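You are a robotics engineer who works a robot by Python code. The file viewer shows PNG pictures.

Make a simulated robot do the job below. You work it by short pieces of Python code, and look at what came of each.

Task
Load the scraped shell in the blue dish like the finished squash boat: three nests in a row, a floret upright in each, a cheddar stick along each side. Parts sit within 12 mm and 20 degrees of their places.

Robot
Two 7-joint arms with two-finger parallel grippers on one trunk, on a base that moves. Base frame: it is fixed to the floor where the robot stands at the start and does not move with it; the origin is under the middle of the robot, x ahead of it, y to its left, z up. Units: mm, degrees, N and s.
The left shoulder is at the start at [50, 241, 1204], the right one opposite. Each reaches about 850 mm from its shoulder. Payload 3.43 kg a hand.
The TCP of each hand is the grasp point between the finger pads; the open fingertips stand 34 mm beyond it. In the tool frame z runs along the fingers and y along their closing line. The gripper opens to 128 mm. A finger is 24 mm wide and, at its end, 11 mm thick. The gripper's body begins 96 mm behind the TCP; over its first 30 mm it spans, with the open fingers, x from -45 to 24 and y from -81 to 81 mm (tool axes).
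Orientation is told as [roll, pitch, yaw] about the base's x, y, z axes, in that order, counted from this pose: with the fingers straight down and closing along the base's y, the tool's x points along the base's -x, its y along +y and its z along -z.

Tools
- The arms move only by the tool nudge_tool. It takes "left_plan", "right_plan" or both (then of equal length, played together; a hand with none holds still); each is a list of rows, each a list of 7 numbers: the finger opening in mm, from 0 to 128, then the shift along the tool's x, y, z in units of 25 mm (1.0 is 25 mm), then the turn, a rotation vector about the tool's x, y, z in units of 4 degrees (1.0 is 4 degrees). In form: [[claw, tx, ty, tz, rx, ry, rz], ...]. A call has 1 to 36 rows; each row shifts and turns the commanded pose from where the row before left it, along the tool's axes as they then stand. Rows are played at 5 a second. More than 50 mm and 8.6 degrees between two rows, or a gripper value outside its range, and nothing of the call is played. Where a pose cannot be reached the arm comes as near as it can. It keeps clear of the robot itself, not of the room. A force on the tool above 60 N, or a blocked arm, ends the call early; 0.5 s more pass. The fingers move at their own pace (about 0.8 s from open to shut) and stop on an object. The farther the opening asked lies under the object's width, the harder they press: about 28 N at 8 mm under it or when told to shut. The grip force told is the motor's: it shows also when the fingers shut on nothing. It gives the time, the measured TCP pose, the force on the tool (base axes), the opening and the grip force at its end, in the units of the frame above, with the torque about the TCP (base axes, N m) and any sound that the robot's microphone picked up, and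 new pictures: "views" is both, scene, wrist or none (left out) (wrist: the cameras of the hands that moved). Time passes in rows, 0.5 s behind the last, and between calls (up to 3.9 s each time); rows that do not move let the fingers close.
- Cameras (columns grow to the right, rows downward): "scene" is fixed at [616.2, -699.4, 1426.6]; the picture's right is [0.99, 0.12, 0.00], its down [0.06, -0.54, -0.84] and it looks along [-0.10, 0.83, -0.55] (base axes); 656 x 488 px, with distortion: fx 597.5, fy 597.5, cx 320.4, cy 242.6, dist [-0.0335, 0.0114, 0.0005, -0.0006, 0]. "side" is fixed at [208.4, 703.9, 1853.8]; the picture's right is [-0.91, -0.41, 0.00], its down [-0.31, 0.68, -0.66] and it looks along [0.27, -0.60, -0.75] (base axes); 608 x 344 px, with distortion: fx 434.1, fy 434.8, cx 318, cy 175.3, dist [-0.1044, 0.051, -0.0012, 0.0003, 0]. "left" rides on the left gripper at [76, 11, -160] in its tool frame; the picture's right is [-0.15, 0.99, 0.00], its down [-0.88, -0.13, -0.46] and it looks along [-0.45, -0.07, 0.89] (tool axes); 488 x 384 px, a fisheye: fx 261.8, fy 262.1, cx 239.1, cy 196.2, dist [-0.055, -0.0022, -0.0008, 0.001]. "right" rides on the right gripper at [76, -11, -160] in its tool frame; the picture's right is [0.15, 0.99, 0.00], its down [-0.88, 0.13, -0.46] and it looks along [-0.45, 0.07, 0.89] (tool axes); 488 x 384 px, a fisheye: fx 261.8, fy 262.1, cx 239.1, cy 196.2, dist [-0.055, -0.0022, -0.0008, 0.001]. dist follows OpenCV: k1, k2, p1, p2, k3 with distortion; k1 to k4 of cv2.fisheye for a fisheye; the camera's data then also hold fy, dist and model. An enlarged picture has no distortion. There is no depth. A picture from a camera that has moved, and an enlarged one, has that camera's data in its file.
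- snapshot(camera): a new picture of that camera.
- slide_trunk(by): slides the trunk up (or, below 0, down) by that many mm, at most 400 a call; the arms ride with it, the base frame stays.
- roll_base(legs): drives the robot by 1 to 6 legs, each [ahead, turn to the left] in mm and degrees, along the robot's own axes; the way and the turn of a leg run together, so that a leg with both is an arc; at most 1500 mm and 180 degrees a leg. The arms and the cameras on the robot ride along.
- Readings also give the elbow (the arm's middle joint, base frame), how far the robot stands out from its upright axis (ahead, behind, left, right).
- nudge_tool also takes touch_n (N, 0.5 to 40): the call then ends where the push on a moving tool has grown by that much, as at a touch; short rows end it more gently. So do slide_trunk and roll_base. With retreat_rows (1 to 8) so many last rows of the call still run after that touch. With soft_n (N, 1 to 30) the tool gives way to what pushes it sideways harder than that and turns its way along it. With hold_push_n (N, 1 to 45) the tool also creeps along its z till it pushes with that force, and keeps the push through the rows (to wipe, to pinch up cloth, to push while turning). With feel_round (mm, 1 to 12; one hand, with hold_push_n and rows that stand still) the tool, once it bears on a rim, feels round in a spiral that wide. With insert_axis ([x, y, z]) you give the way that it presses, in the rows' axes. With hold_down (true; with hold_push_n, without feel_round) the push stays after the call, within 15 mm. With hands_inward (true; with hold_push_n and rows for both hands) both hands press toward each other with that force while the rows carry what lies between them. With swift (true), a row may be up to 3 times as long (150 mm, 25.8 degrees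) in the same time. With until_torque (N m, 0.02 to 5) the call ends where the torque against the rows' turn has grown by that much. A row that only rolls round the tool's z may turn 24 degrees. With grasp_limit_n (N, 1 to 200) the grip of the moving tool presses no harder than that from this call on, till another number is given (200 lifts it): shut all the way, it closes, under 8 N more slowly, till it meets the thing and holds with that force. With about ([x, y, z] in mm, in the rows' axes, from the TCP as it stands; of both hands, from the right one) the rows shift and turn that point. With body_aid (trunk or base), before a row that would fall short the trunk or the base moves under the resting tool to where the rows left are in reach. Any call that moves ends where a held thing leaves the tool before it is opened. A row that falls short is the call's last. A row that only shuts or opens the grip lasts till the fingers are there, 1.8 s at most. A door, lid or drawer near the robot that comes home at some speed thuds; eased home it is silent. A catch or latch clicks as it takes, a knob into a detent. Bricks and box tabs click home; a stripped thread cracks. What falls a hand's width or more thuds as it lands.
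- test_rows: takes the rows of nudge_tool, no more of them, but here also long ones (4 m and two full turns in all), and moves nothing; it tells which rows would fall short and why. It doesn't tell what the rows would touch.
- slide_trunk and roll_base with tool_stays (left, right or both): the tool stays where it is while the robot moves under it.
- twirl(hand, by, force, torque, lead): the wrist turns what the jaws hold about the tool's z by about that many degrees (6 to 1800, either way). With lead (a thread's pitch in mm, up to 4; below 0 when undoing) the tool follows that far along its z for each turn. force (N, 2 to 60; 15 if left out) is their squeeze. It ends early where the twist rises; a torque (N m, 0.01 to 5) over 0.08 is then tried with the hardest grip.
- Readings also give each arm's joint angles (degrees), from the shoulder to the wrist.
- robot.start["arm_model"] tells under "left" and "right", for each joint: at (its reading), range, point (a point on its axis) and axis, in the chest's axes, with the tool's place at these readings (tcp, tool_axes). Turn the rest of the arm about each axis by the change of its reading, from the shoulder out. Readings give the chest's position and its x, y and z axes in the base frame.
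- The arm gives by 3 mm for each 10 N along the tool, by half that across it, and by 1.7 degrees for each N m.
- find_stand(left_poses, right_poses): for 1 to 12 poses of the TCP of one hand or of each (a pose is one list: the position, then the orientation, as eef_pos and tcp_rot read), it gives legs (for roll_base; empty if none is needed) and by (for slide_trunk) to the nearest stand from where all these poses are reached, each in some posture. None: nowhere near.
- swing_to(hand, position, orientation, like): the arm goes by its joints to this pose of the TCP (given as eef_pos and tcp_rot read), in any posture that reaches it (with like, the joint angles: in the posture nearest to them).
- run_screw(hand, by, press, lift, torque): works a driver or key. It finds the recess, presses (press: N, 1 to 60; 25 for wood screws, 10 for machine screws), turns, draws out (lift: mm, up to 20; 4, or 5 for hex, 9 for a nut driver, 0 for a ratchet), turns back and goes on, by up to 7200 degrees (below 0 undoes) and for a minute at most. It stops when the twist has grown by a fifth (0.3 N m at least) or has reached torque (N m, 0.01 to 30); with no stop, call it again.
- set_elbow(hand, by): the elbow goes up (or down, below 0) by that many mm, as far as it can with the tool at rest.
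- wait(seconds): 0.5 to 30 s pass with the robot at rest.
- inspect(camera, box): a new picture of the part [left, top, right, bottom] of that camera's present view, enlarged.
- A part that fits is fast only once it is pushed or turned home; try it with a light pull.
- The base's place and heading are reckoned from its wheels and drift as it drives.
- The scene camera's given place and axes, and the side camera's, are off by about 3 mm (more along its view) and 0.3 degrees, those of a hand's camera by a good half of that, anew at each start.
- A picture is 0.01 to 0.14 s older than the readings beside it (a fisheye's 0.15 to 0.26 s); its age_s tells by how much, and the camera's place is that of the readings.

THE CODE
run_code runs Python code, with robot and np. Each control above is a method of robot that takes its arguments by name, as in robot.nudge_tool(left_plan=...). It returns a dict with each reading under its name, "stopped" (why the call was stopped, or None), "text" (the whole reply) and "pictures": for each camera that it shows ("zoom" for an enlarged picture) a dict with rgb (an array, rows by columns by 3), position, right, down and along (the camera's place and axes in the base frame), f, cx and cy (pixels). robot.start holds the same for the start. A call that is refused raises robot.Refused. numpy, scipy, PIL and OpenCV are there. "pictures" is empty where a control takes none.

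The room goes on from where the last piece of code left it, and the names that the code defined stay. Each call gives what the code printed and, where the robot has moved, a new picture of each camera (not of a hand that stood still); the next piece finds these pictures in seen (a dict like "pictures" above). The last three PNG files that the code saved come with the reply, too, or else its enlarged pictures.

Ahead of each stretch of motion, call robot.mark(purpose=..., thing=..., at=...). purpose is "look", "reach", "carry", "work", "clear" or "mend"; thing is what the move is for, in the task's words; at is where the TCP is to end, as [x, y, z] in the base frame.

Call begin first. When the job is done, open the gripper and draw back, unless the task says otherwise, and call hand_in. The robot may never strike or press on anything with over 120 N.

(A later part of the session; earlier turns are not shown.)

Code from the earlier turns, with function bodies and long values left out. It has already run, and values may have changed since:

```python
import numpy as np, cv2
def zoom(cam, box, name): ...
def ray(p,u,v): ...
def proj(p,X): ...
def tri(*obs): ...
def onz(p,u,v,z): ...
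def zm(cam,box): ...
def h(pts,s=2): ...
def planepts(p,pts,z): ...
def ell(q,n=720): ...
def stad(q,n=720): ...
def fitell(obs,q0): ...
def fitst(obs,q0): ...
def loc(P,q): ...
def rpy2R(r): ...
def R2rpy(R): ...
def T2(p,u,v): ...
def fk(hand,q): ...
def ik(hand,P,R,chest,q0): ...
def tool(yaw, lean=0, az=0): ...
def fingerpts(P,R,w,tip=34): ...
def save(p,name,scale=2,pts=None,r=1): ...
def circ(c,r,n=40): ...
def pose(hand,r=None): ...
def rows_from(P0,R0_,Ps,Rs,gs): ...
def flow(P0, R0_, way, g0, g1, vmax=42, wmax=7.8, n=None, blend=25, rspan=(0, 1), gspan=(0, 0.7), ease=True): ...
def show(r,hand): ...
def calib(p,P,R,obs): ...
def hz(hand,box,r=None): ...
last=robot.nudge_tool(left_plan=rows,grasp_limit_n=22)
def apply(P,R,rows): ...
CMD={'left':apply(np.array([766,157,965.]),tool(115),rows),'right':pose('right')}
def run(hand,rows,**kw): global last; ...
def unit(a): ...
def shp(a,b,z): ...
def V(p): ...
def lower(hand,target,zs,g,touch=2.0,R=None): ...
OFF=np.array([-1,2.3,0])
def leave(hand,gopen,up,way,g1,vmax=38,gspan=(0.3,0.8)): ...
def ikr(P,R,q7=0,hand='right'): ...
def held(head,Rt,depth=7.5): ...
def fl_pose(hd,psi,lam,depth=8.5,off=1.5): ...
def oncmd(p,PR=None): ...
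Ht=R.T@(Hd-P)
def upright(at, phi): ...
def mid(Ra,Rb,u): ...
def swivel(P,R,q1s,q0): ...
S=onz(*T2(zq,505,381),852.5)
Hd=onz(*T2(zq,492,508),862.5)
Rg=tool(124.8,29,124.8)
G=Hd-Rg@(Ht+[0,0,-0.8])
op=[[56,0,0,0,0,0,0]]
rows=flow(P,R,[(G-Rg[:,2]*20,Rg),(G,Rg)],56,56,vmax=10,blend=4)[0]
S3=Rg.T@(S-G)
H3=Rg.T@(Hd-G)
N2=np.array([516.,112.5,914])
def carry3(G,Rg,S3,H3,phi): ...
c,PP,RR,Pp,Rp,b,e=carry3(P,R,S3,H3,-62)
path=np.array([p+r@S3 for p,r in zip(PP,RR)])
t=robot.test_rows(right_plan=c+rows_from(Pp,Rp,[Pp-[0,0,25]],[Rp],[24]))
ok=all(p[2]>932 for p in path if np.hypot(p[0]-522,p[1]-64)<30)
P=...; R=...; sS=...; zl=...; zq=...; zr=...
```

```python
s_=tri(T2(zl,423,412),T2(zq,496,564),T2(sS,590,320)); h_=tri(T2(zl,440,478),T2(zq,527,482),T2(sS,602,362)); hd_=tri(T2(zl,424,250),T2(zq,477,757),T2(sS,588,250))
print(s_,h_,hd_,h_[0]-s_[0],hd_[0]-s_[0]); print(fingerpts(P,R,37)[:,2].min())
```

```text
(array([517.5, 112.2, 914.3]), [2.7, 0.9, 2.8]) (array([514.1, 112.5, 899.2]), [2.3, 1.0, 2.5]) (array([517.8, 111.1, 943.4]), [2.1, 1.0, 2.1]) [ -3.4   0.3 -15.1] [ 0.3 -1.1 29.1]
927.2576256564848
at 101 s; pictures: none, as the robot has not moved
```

```python
t=P+[-3.2,0.3,0]
robot.mark(purpose='carry',thing='third floret',at=V(t-[0,0,23.5]))
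r=lower('right',t,[P[2]-d for d in (3,8,14,18.5,21.5,23.5)],24,2.5)
zr=hz('right',[170,70,310,210]); save(zr,'a',2)
zl=zm('left',[215,0,315,80]); save(zl,'b',2)
```

```text
stopped None | t 102.2 | pos [522.4, 95.9, 936.6] rot [-0.6, -39.4, 118.7] F [0.5, -0.4, -0.3] M [0.02, -0.02, -0.01] w 36.8 g 8.6 q [94.0, 31.2, -111.3, 112.7, -66.0, 38.2, 134.3]
  > right joints allow a turn about the tool's z of: [100.0, -310.0]
  cmd [520.6  96.6 937.9] err [ 1.8 -0.7 -1.3] [-0.3 -0.   0.3]
at 102 s; pictures: scene, right, side, a.png, b.png
```

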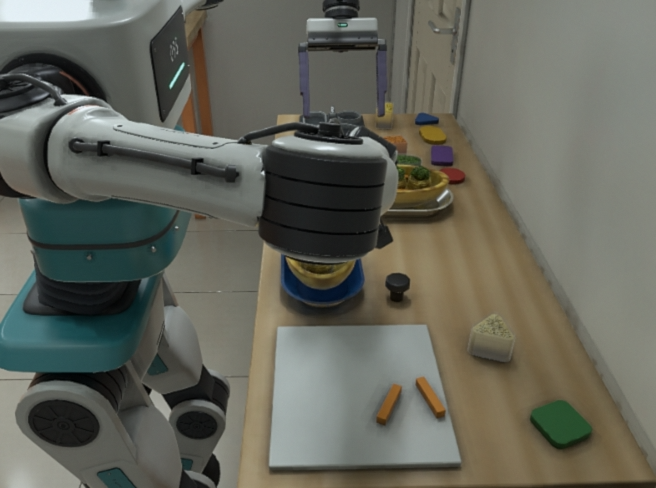

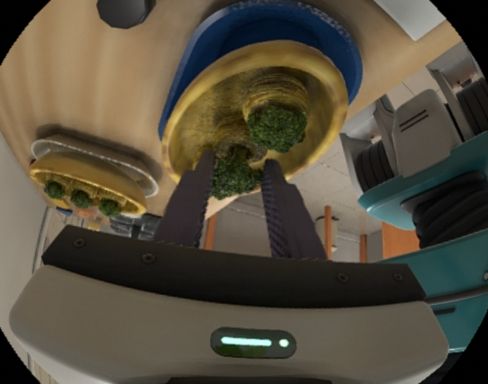

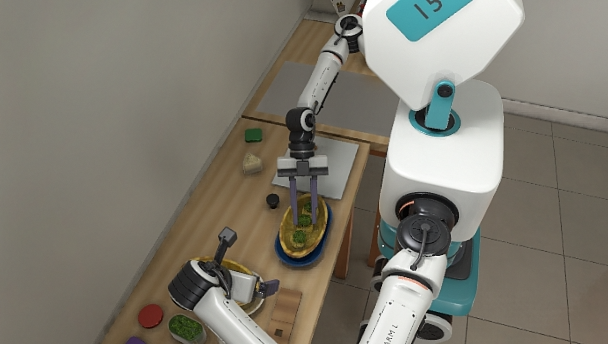

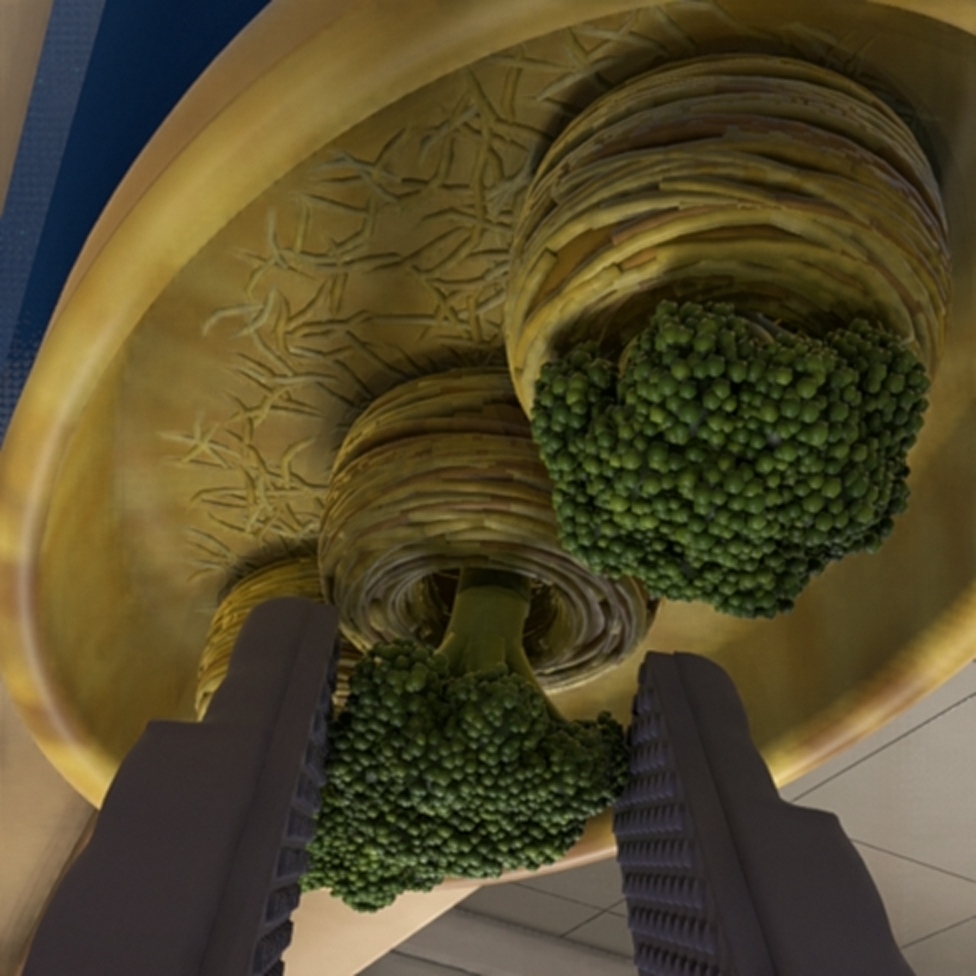

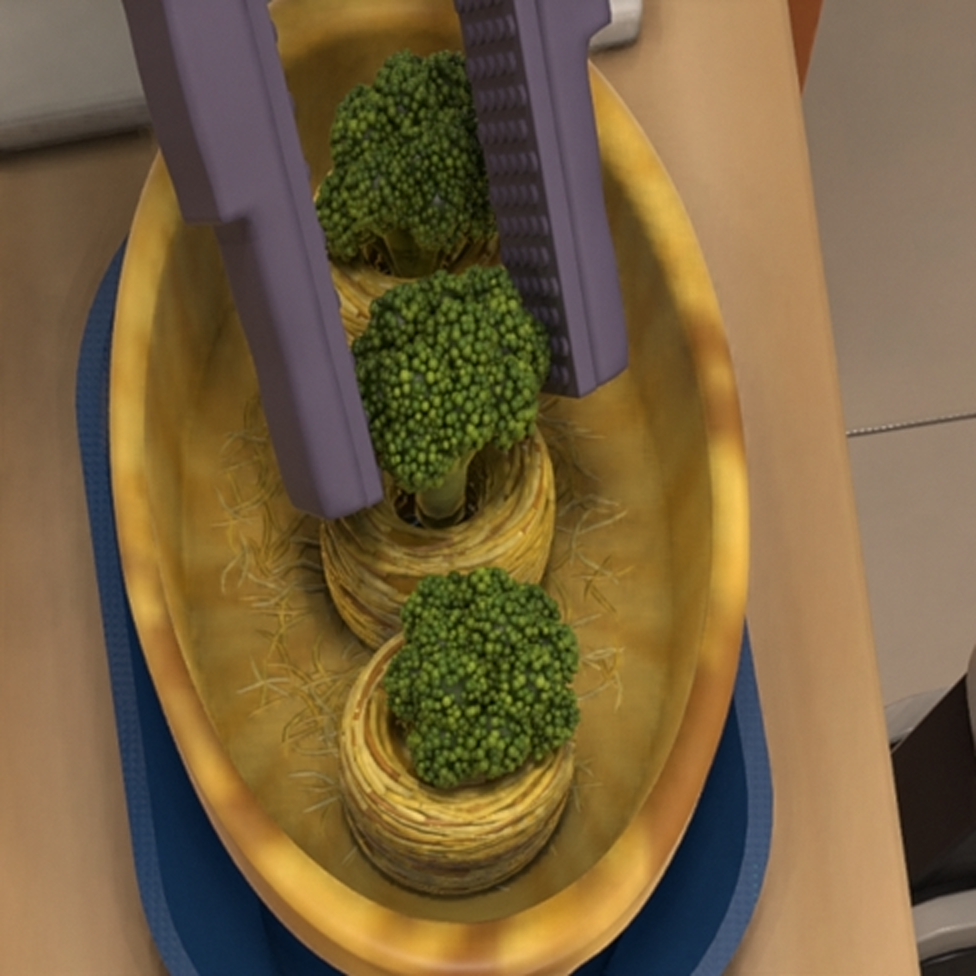

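```python
P0,Rc=CMD['right']
K1=np.array([639.9,-181.9,859])+OFF+[-0.7,0,0]; A1=71.3
Rg=tool(A1-270); G=K1-Rg[:,0]*4.5; G[2]=887.5; H=G+[0,0,45]
up=-Rc[:,2]*12+[0,0,28]
rows,PP,RR=flow(P0,Rc,[(P0+up,Rc),(P0+[18,-35,56],mid(Rc,Rg,0.15)),(H+[-6,20,22],mid(Rc,Rg,0.92)),(H,Rg)],50,73,vmax=34,blend=14,gspan=(0.3,0.8))
print(np.array([fingerpts(p,r,50).min(0) for p,r in zip(PP,RR)]))
op=[[50,0,0,0,0,0,0]]
t=robot.test_rows(right_plan=op+rows+[[73,0,0,1.8,0,0,0]]); print(len(rows),t['text'])
if 'every row' in t['text']:
    robot.mark(purpose='clear',thing='third floret',at=V(P0+up))
    run('right',op)
    robot.mark(purpose='reach',thing='first cheddar stick',at=V(G))
    run('right',rows)
    zr=hz('right',[160,80,320,240]); zq=oncmd(zr)
    def stick(c,a,z): return np.array([[*(c+s*29.7*unit(a)+u*5.5*unit(a+90))[:2],z] for s in (1,-1) for u in (1,-1)])
    save(zq,'a',2,[(stick(K1,A1,859),(255,0,0))],3)
    zl=zm('left',[215,0,315,80]); save(zl,'b',2)
    sS=zm('side',[270,190,340,255]); save(sS,'c',2)
```

```text
[[ 476.1   87.7  921.3]
 [ 482.9   72.7  946.2]
 [ 496.1   42.2  955.5]
 [ 509.5    8.6  949.8]
 [ 523.3  -25.   943.8]
 [ 537.6  -58.3  938.3]
 [ 552.3  -91.3  933.1]
 [ 567.4 -123.9  928.4]
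 [ 582.8 -156.2  924. ]
 [ 598.4 -187.9  919.4]
 [ 607.5 -208.   906.4]
 [ 611.  -216.1  898.5]]
12 every row is in reach
stopped None | t 102.8 | pos [521.1, 96.7, 935.8] rot [-0.6, -39.4, 118.7] F [0.2, -1.0, -0.2] M [0.01, 0.03, 0.01] w 49.9 g 0.1 q [94.0, 31.0, -111.3, 112.7, -66.0, 38.2, 134.4]
  > right joints allow a turn about the tool's z of: [100.0, -310.0]
  cmd [520.6  96.6 937.9] err [ 0.5  0.1 -2.1] [-0.3 -0.   0.3]
stopped None | t 105.6 | pos [636.3, -177.2, 932.7] rot [0.1, 0.0, 161.6] F [0.0, -1.2, -0.3] M [-0.03, 0.0, -0.02] w 73.0 g 0.0 q [108.3, 54.7, -119.1, 115.2, -86.3, 73.0, 84.0]
  > right joints allow a turn about the tool's z of: [90.0, -250.0]
  cmd [ 633.9 -178.2  932.5] err [2.4 1.  0.2] [-0.1  0.   0.3]
at 106 s; pictures: scene, right, side, a.png, b.png, c.png
```

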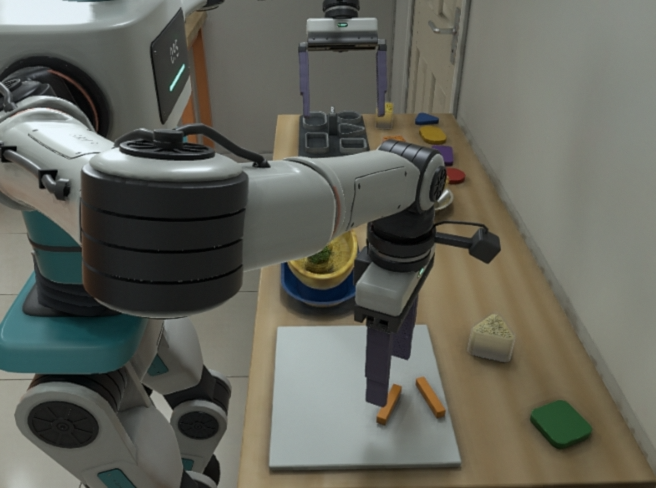

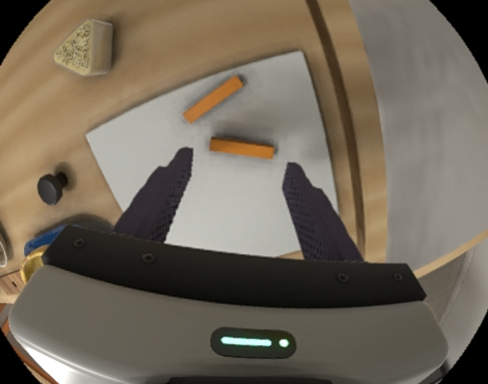

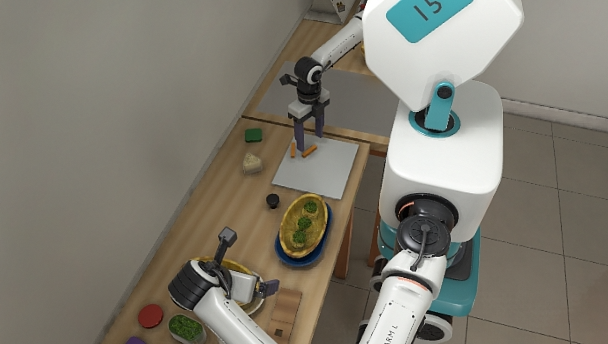

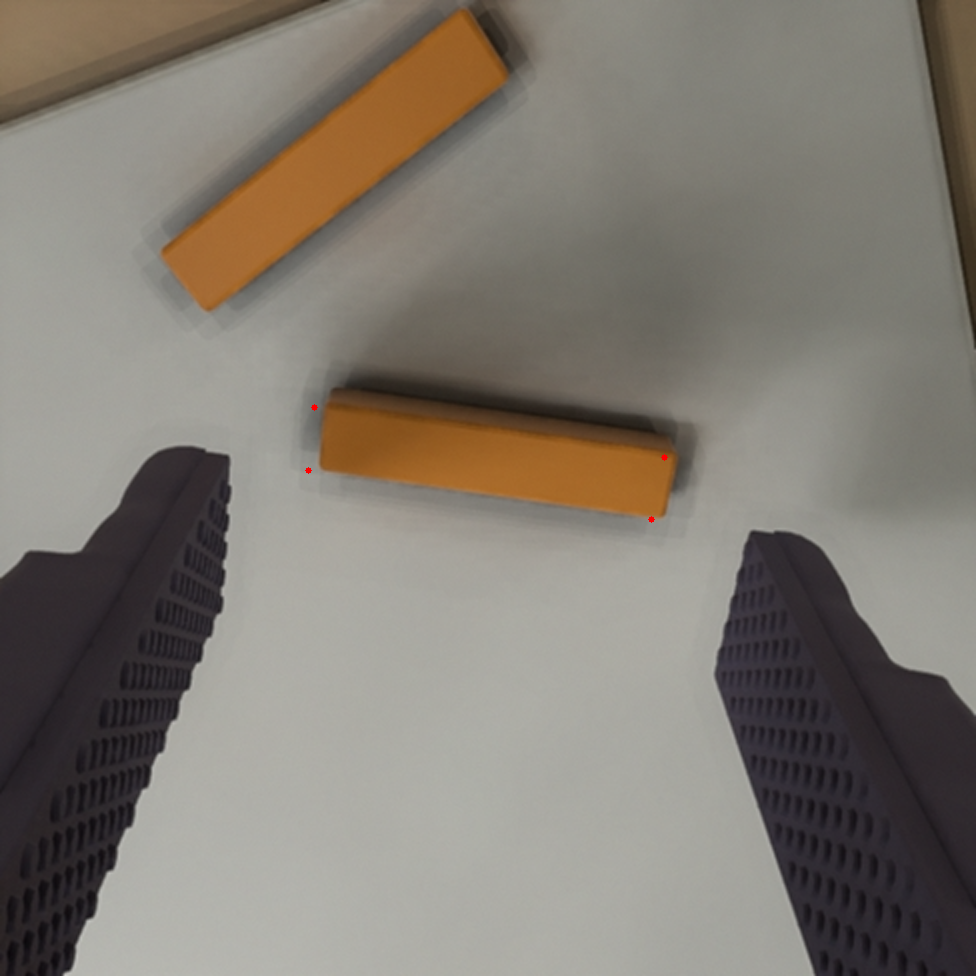

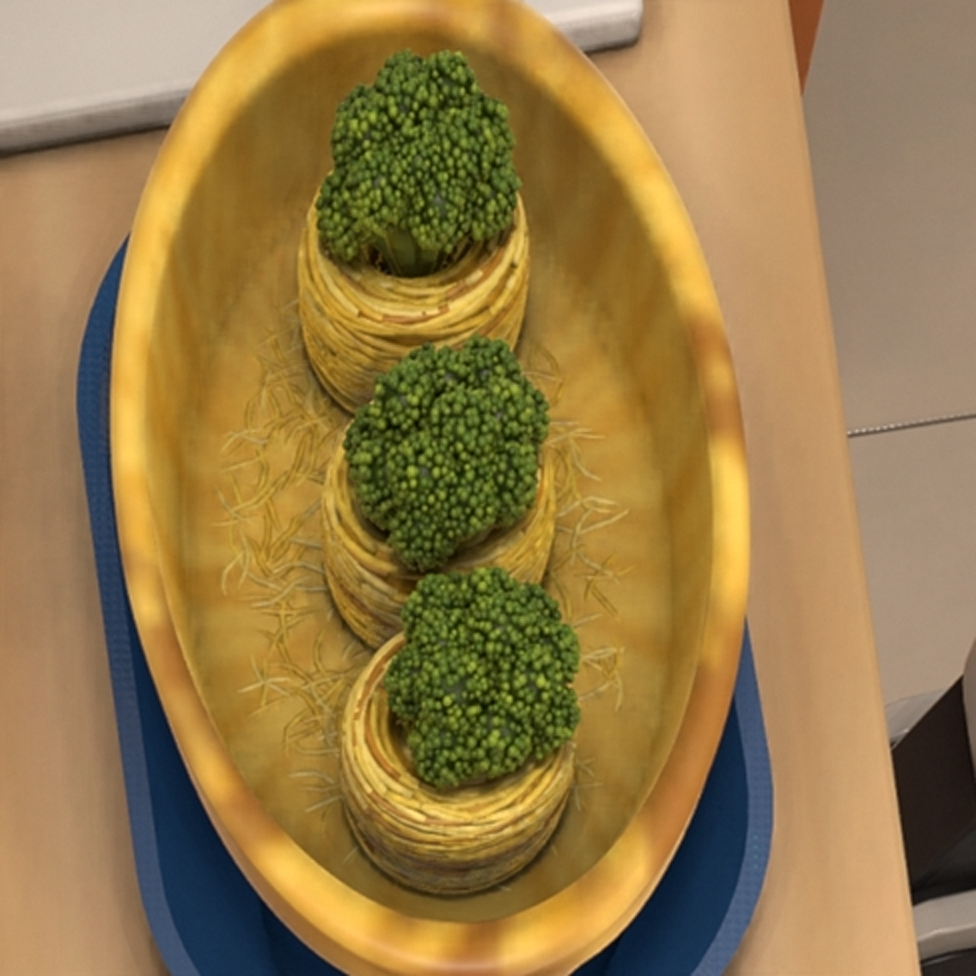

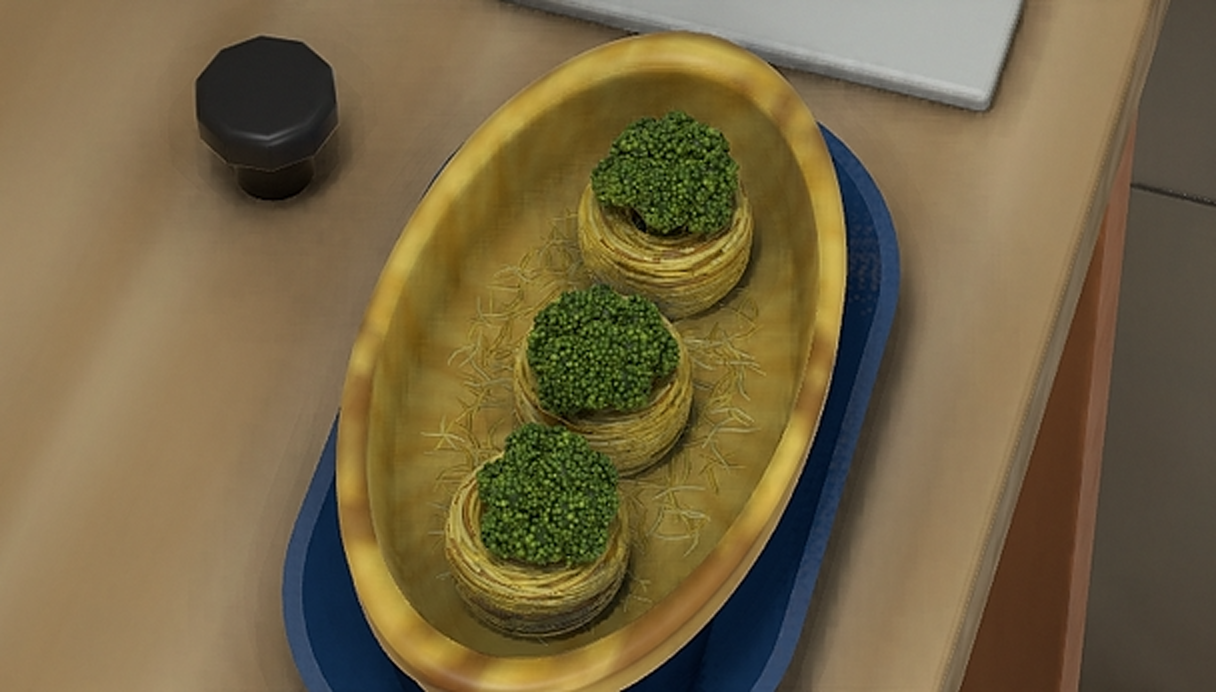

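```python
def stickfit(zq,pts,z=859):
    Q=planepts(zq,h(pts),z); a=(Q[0]+Q[1])/2; b=(Q[2]+Q[3])/2
    return (a+b)/2, np.degrees(np.arctan2(*(a-b)[[1,0]])), np.linalg.norm(a-b), np.linalg.norm(Q[0]-Q[1])
k1=stickfit(zq,[(326,404),(320,468),(678,453),(665,517)]); k2=stickfit(zq,[(161,254),(208,312),(510,77),(467,8)]); print(k1,k2)
P,R=CMD['right']
Rg=tool(k1[1]-270); G=k1[0]-Rg[:,0]*4.5; G[2]=887.5
rows=flow(P,R,[(G,Rg)],73,73,vmax=18)[0]+[[50,0,0,0,0,0,0]]
t=robot.test_rows(right_plan=rows); print(t['text'])
if 'every row' in t['text']:
    robot.mark(purpose='reach',thing='first cheddar stick',at=V(G))
    run('right',rows,grasp_limit_n=10)
    zr=hz('right',[160,80,320,240]); zq=oncmd(zr); save(zq,'a',2)
    a1=zm('scene',[340,360,450,442]); save(a1,'b',2)
```

```text
(array([ 638.3, -181.9,  859. ]), np.float64(71.4012480281282), np.float64(59.65641120354944), np.float64(11.057704855176476)) (array([ 688.8, -164.6,  859. ]), np.float64(115.20455292762887), np.float64(59.59420839734386), np.float64(11.177748452121325))
every row is in reach
stopped None | t 108.5 | pos [636.1, -179.5, 887.1] rot [0.2, -0.1, 161.6] F [0.5, 0.1, 0.8] M [0.03, 0.0, 0.01] w 59.0 g 7.6 q [102.4, 53.4, -121.7, 113.2, -91.6, 67.4, 84.9]
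  > right joints allow a turn about the tool's z of: [80.0, -250.0]
  cmd [ 634.  -180.4  887.5] err [ 2.1  0.9 -0.4] [-0.2  0.2  0.2]
at 108 s; pictures: scene, right, side, a.png, b.png
```

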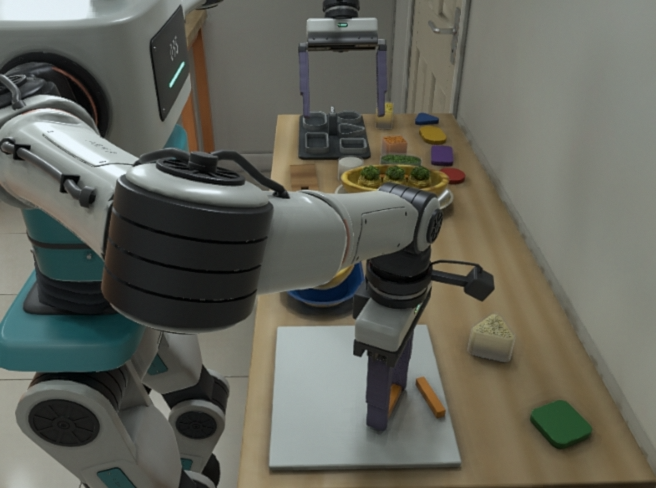

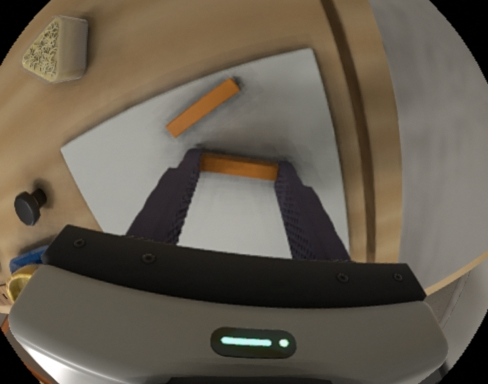

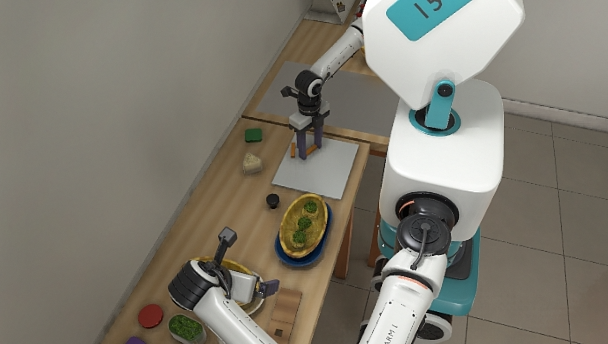

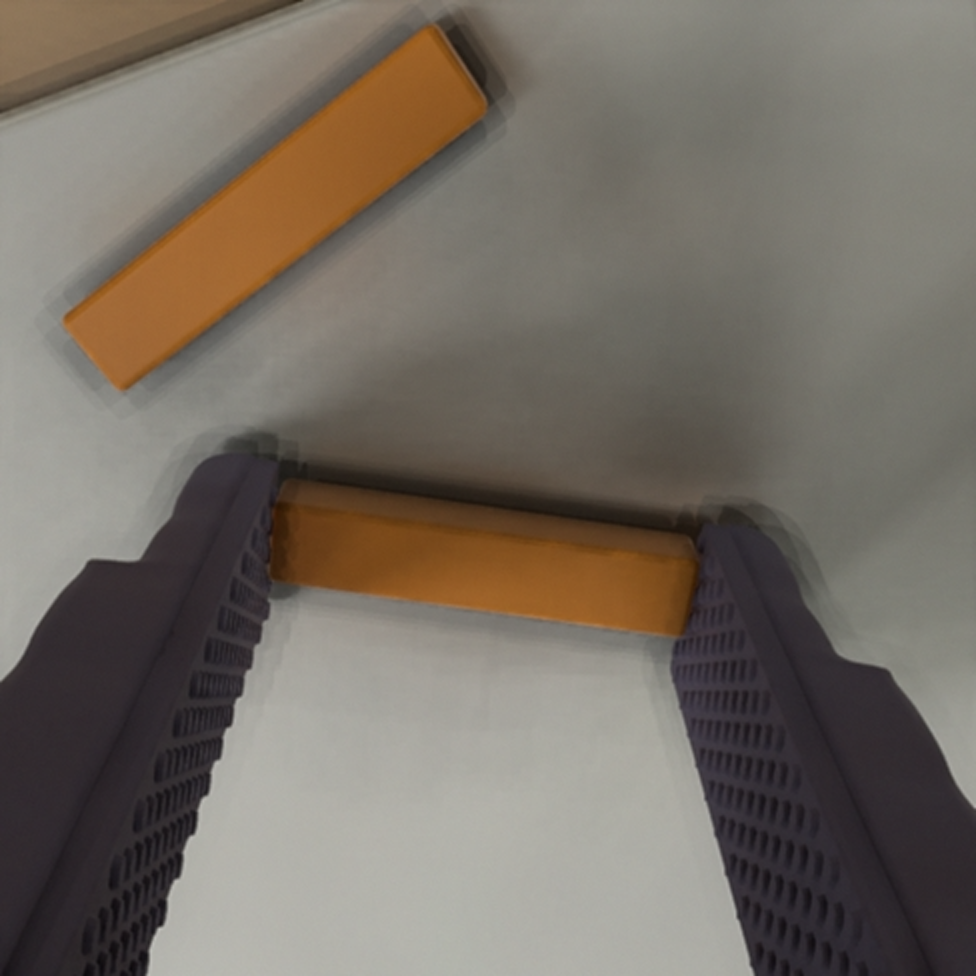

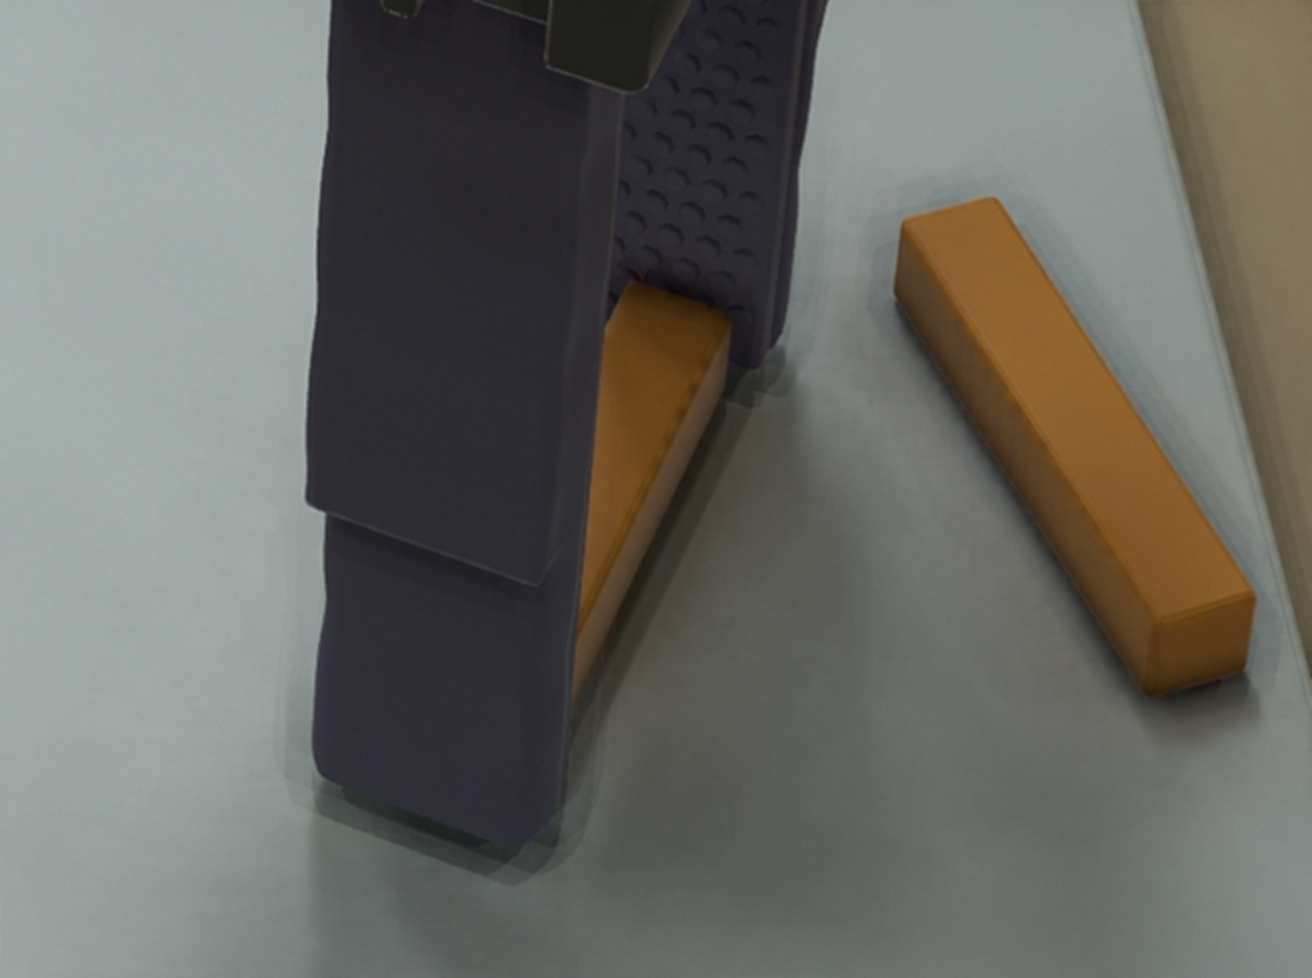

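```python
P,R=CMD['right']
kk=stickfit(zq,[(275,503),(270,578),(698,563),(683,637)],859); KT=R.T@(kk[0]-P); print(kk,KT)
SH=np.array([516.3,112.3,901]); SA=98.3
Rp=tool(SA-270); Pp=shp(0,-34,0)-Rp@np.array([KT[0],0,0])-[1,0,0]; Pp[2]=958
way=[(P+[-2,4,42],R),(P+[-45,70,85],mid(R,Rp,0.35)),(Pp+[7,-50,18],mid(R,Rp,0.95)),(Pp,Rp)]
rows,PP,RR=flow(P,R,way,50,50,vmax=34,blend=16)
print(np.array(PP))
t=robot.test_rows(right_plan=rows+[[50,0,0,1,0,0,0]]); print(t['text'])
if 'every row' in t['text']:
    robot.mark(purpose='carry',thing='first cheddar stick',at=V([Pp[0],Pp[1],937]))
    run('right',rows)
    zr=hz('right',[120,40,360,260]); zq=oncmd(zr); P,R=CMD['right']
    save(zq,'a',2,[(ell([SH[0],SH[1],901,104.6,59.5,SA],80),(255,0,0))],2)
    zl=zm('left',[215,0,315,80]); save(zl,'b',2)
    a1=zm('scene',[255,200,365,282]); save(a1,'c',2)
```

```text
(array([ 636.5, -181. ,  859. ]), np.float64(71.07352733997064), np.float64(59.88919312479862), np.float64(11.185502177474548)) [ 2.5 -0.2 28.5]
[[ 633.2 -178.7  905.3]
 [ 627.7 -169.8  932.9]
 [ 612.2 -146.   949.3]
 [ 596.7 -122.1  964.9]
 [ 580.3  -96.2  972.8]
 [ 563.3  -68.5  973.4]
 [ 546.3  -40.8  974. ]
 [ 528.9  -12.5  974.5]
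 [ 511.9   15.2  975.1]
 [ 494.9   42.9  975.7]
 [ 484.1   71.9  970.6]
 [ 480.7   96.3  961.9]
 [ 479.2  107.   958. ]]
every row is in reach
stopped None | t 111.5 | pos [481.2, 108.1, 957.6] rot [0.0, 0.1, -171.8] F [-0.3, 0.5, -0.1] M [0.01, 0.01, 0.01] w 59.0 g 7.9 q [105.7, 1.5, -105.0, 110.1, -79.8, 71.4, 105.1]
  > right joints allow a turn about the tool's z of: [70.0, -270.0]
  cmd [479.2 107.  958. ] err [ 2.   1.1 -0.4] [ 0.  -0.1 -0.1]
at 111 s; pictures: scene, right, side, a.png, b.png, c.png
```

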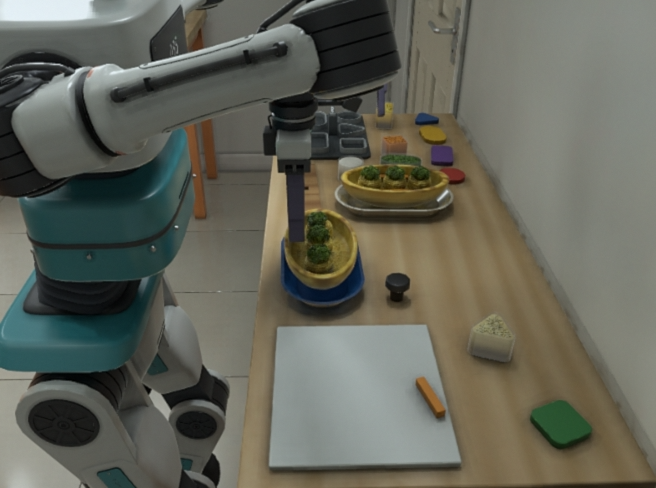

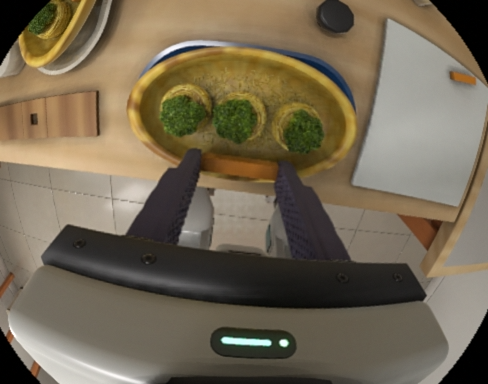

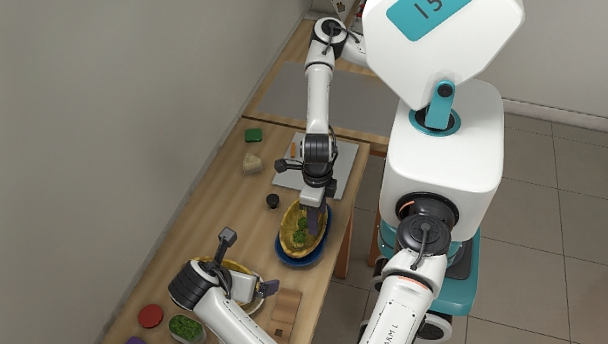

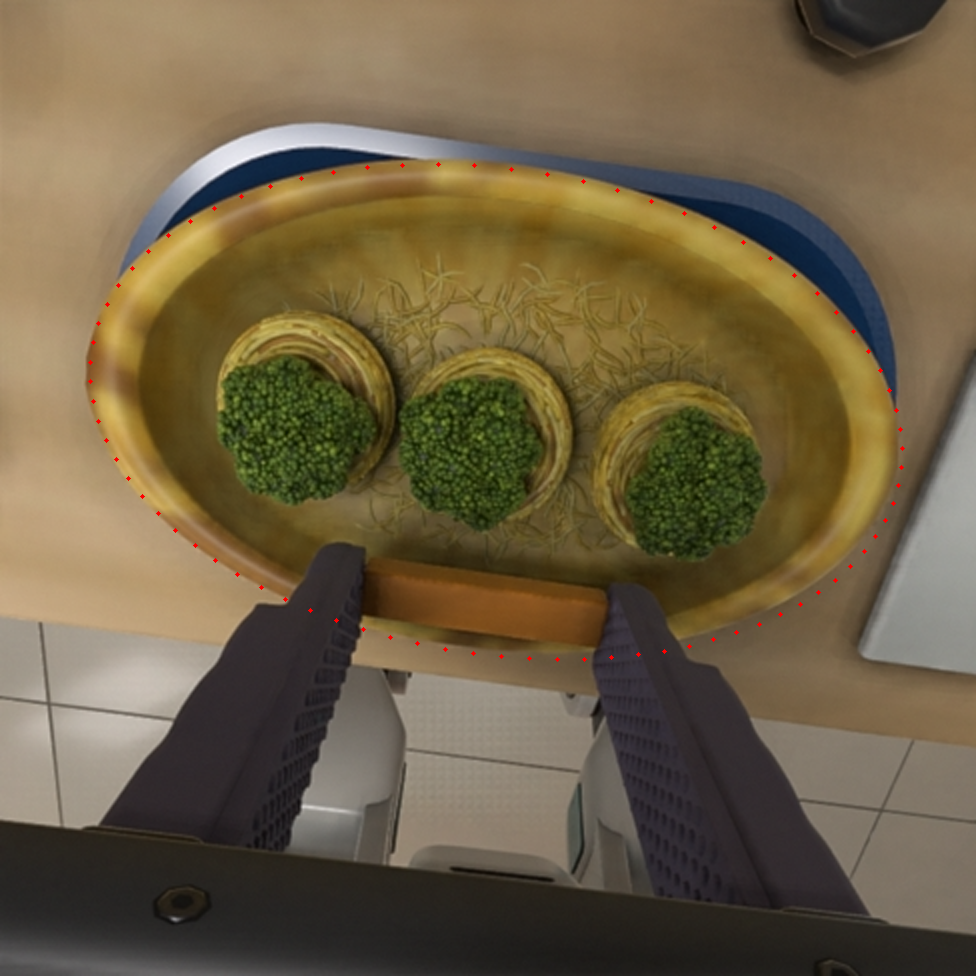

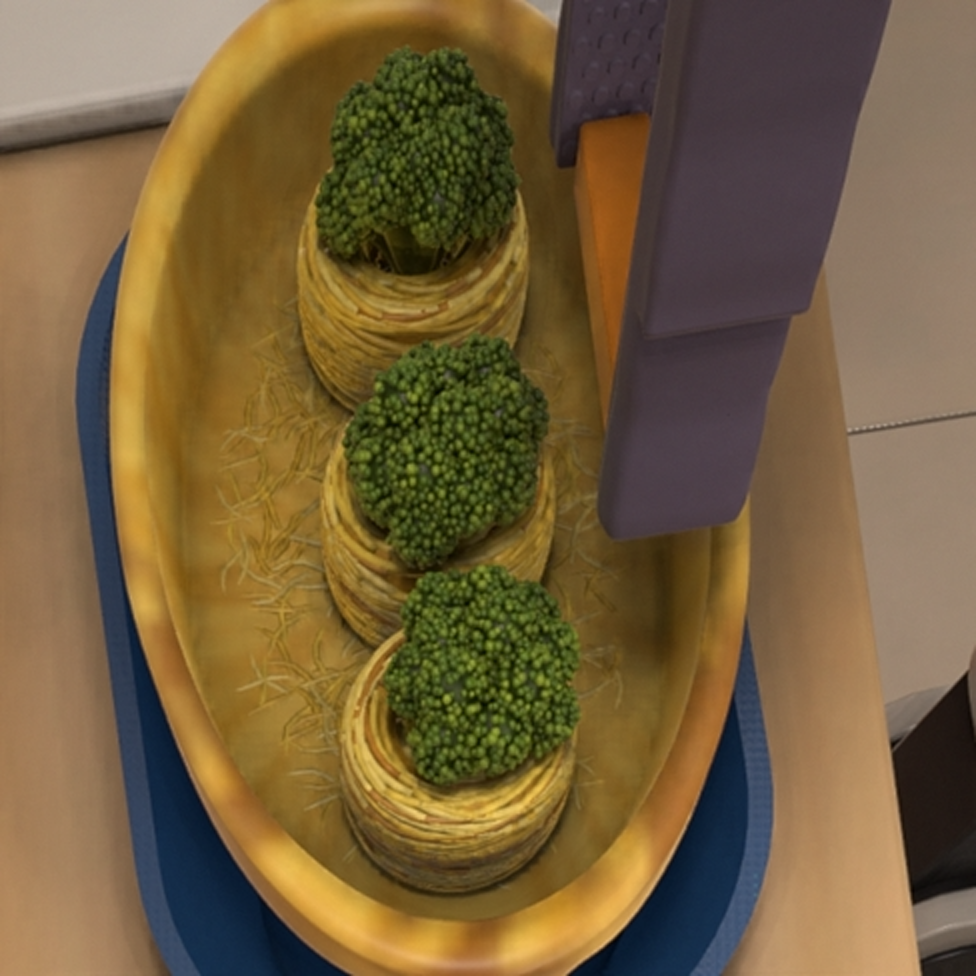

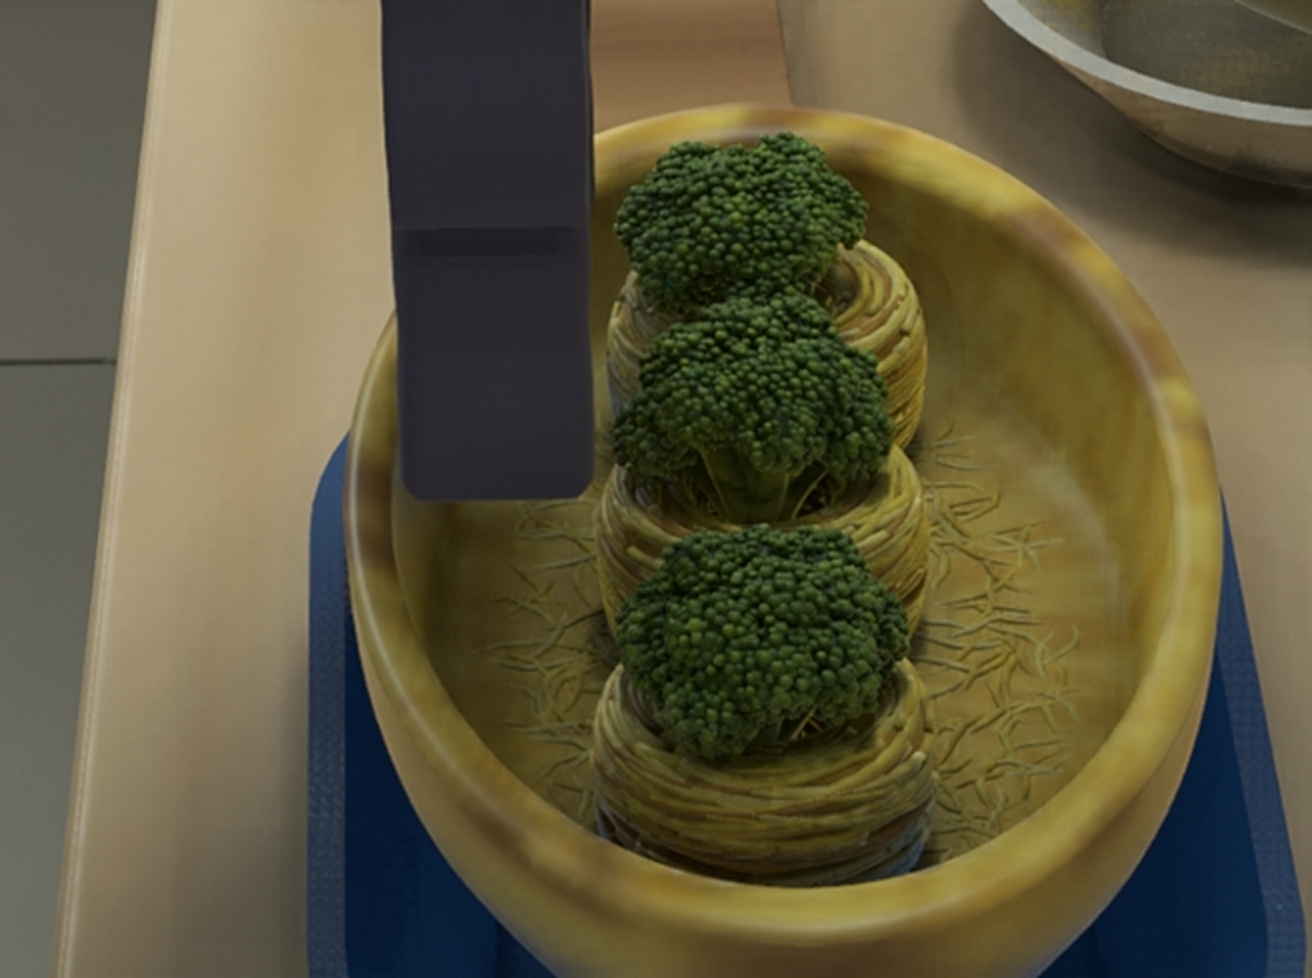

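```python
out=h([(86,380),(97,320),(130,265),(190,218),(270,183),(360,164),(450,160),(550,171),(650,197),(740,238),(820,293),(875,360),(899,440),(888,510),(850,555),(780,600),(690,633),(500,648),(400,632),(280,592),(200,543),(140,485),(102,430)])
for z in (897,899,901):
    Pp_=planepts(zq,out,z); e=cv2.fitEllipse(Pp_[:,:2].astype(np.float32)); print(z,np.round(e[0],1),np.round(e[1],1),round(e[2],1))
Pp_=planepts(zq,out,899); e=cv2.fitEllipse(Pp_[:,:2].astype(np.float32)); SQ=[e[0][0],e[0][1],901,0,0,e[2]+90]
def L(p): 
    q=loc(p,SQ)[0]; return np.array([q[0],-q[1],q[2]+901])
for nm,uv in (('far',(307,401)),('mid',(484,437)),('near',(680,470))): print(nm,L(onz(*T2(zq,*uv),890)))
print('stick',L(P+R@KT),'TCP',L(P))
for nm,a,b_,c_ in (('far',(293,431),(483,676),(738,224)),('mid',(470,452),(446,451),(755,390)),('near',(696,485),(418,155),(762,640))):
    X=tri(T2(zq,*a),T2(zl,*b_),T2(a1,*c_)); print(nm,L(X[0]),X[1], L(onz(*T2(zq,*a),910)))
```

```text
897 [517.2 113.2] [119.1 211.7] 8.9
899 [517.5 113.4] [118.  209.7] 8.9
901 [517.8 113.5] [116.9 207.8] 8.9
far [ 52.2   0.8 890. ]
mid [  4.5  -2.1 890. ]
near [-50.   -3.5 890. ]
stick [ -0.1 -36.4 929.5] TCP [ -0.3 -38.9 958. ]
far [ 51.1  -4.1 908.5] [0.9, 1.8, 1.8] [ 51.6  -3.7 910. ]
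mid [  6.9  -3.  908.4] [1.1, 1.7, 1.7] [  8.   -2.8 910. ]
near [-52.2  -4.3 907.5] [1.9, 2.8, 2.0] [-49.7  -3.3 910. ]
at 111 s; pictures: none, as the robot has not moved
```

```python
t=P+2.2*unit(8.6)
robot.mark(purpose='carry',thing='first cheddar stick',at=V([t[0],t[1],935]))
r=lower('right',t,[954,948,943,939,936.5,935],50,2.2)
zr=hz('right',[150,70,330,230]); save(zr,'a',2)
zl=zm('left',[215,0,315,80]); save(zl,'b',2)
a1=zm('scene',[255,200,365,282]); save(a1,'c',2)
```

```text
stopped stopped in row 6 (right hand): the force on the tool changed by as much as was asked; the commanded pose now lies on the row's line, as far along as the tool got | t 113.5 | pos [480.5, 106.0, 935.4] rot [-0.2, 0.3, -171.9] F [0.2, -0.1, 1.8] M [0.05, 0.01, 0.02] w 59.0 g 8.1 q [103.6, 1.3, -107.5, 110.2, -82.8, 69.4, 105.7]
  > right joints allow a turn about the tool's z of: [70.0, -270.0]
  > stopped in row 6 (right hand): the force on the tool changed by as much as was asked; the commanded pose now lies on the row's line, as far along as the tool got
  cmd [480.5 106.  935.4] err [0. 0. 0.] [0. 0. 0.]
at 114 s; pictures: scene, right, side, a.png, b.png, c.png
```

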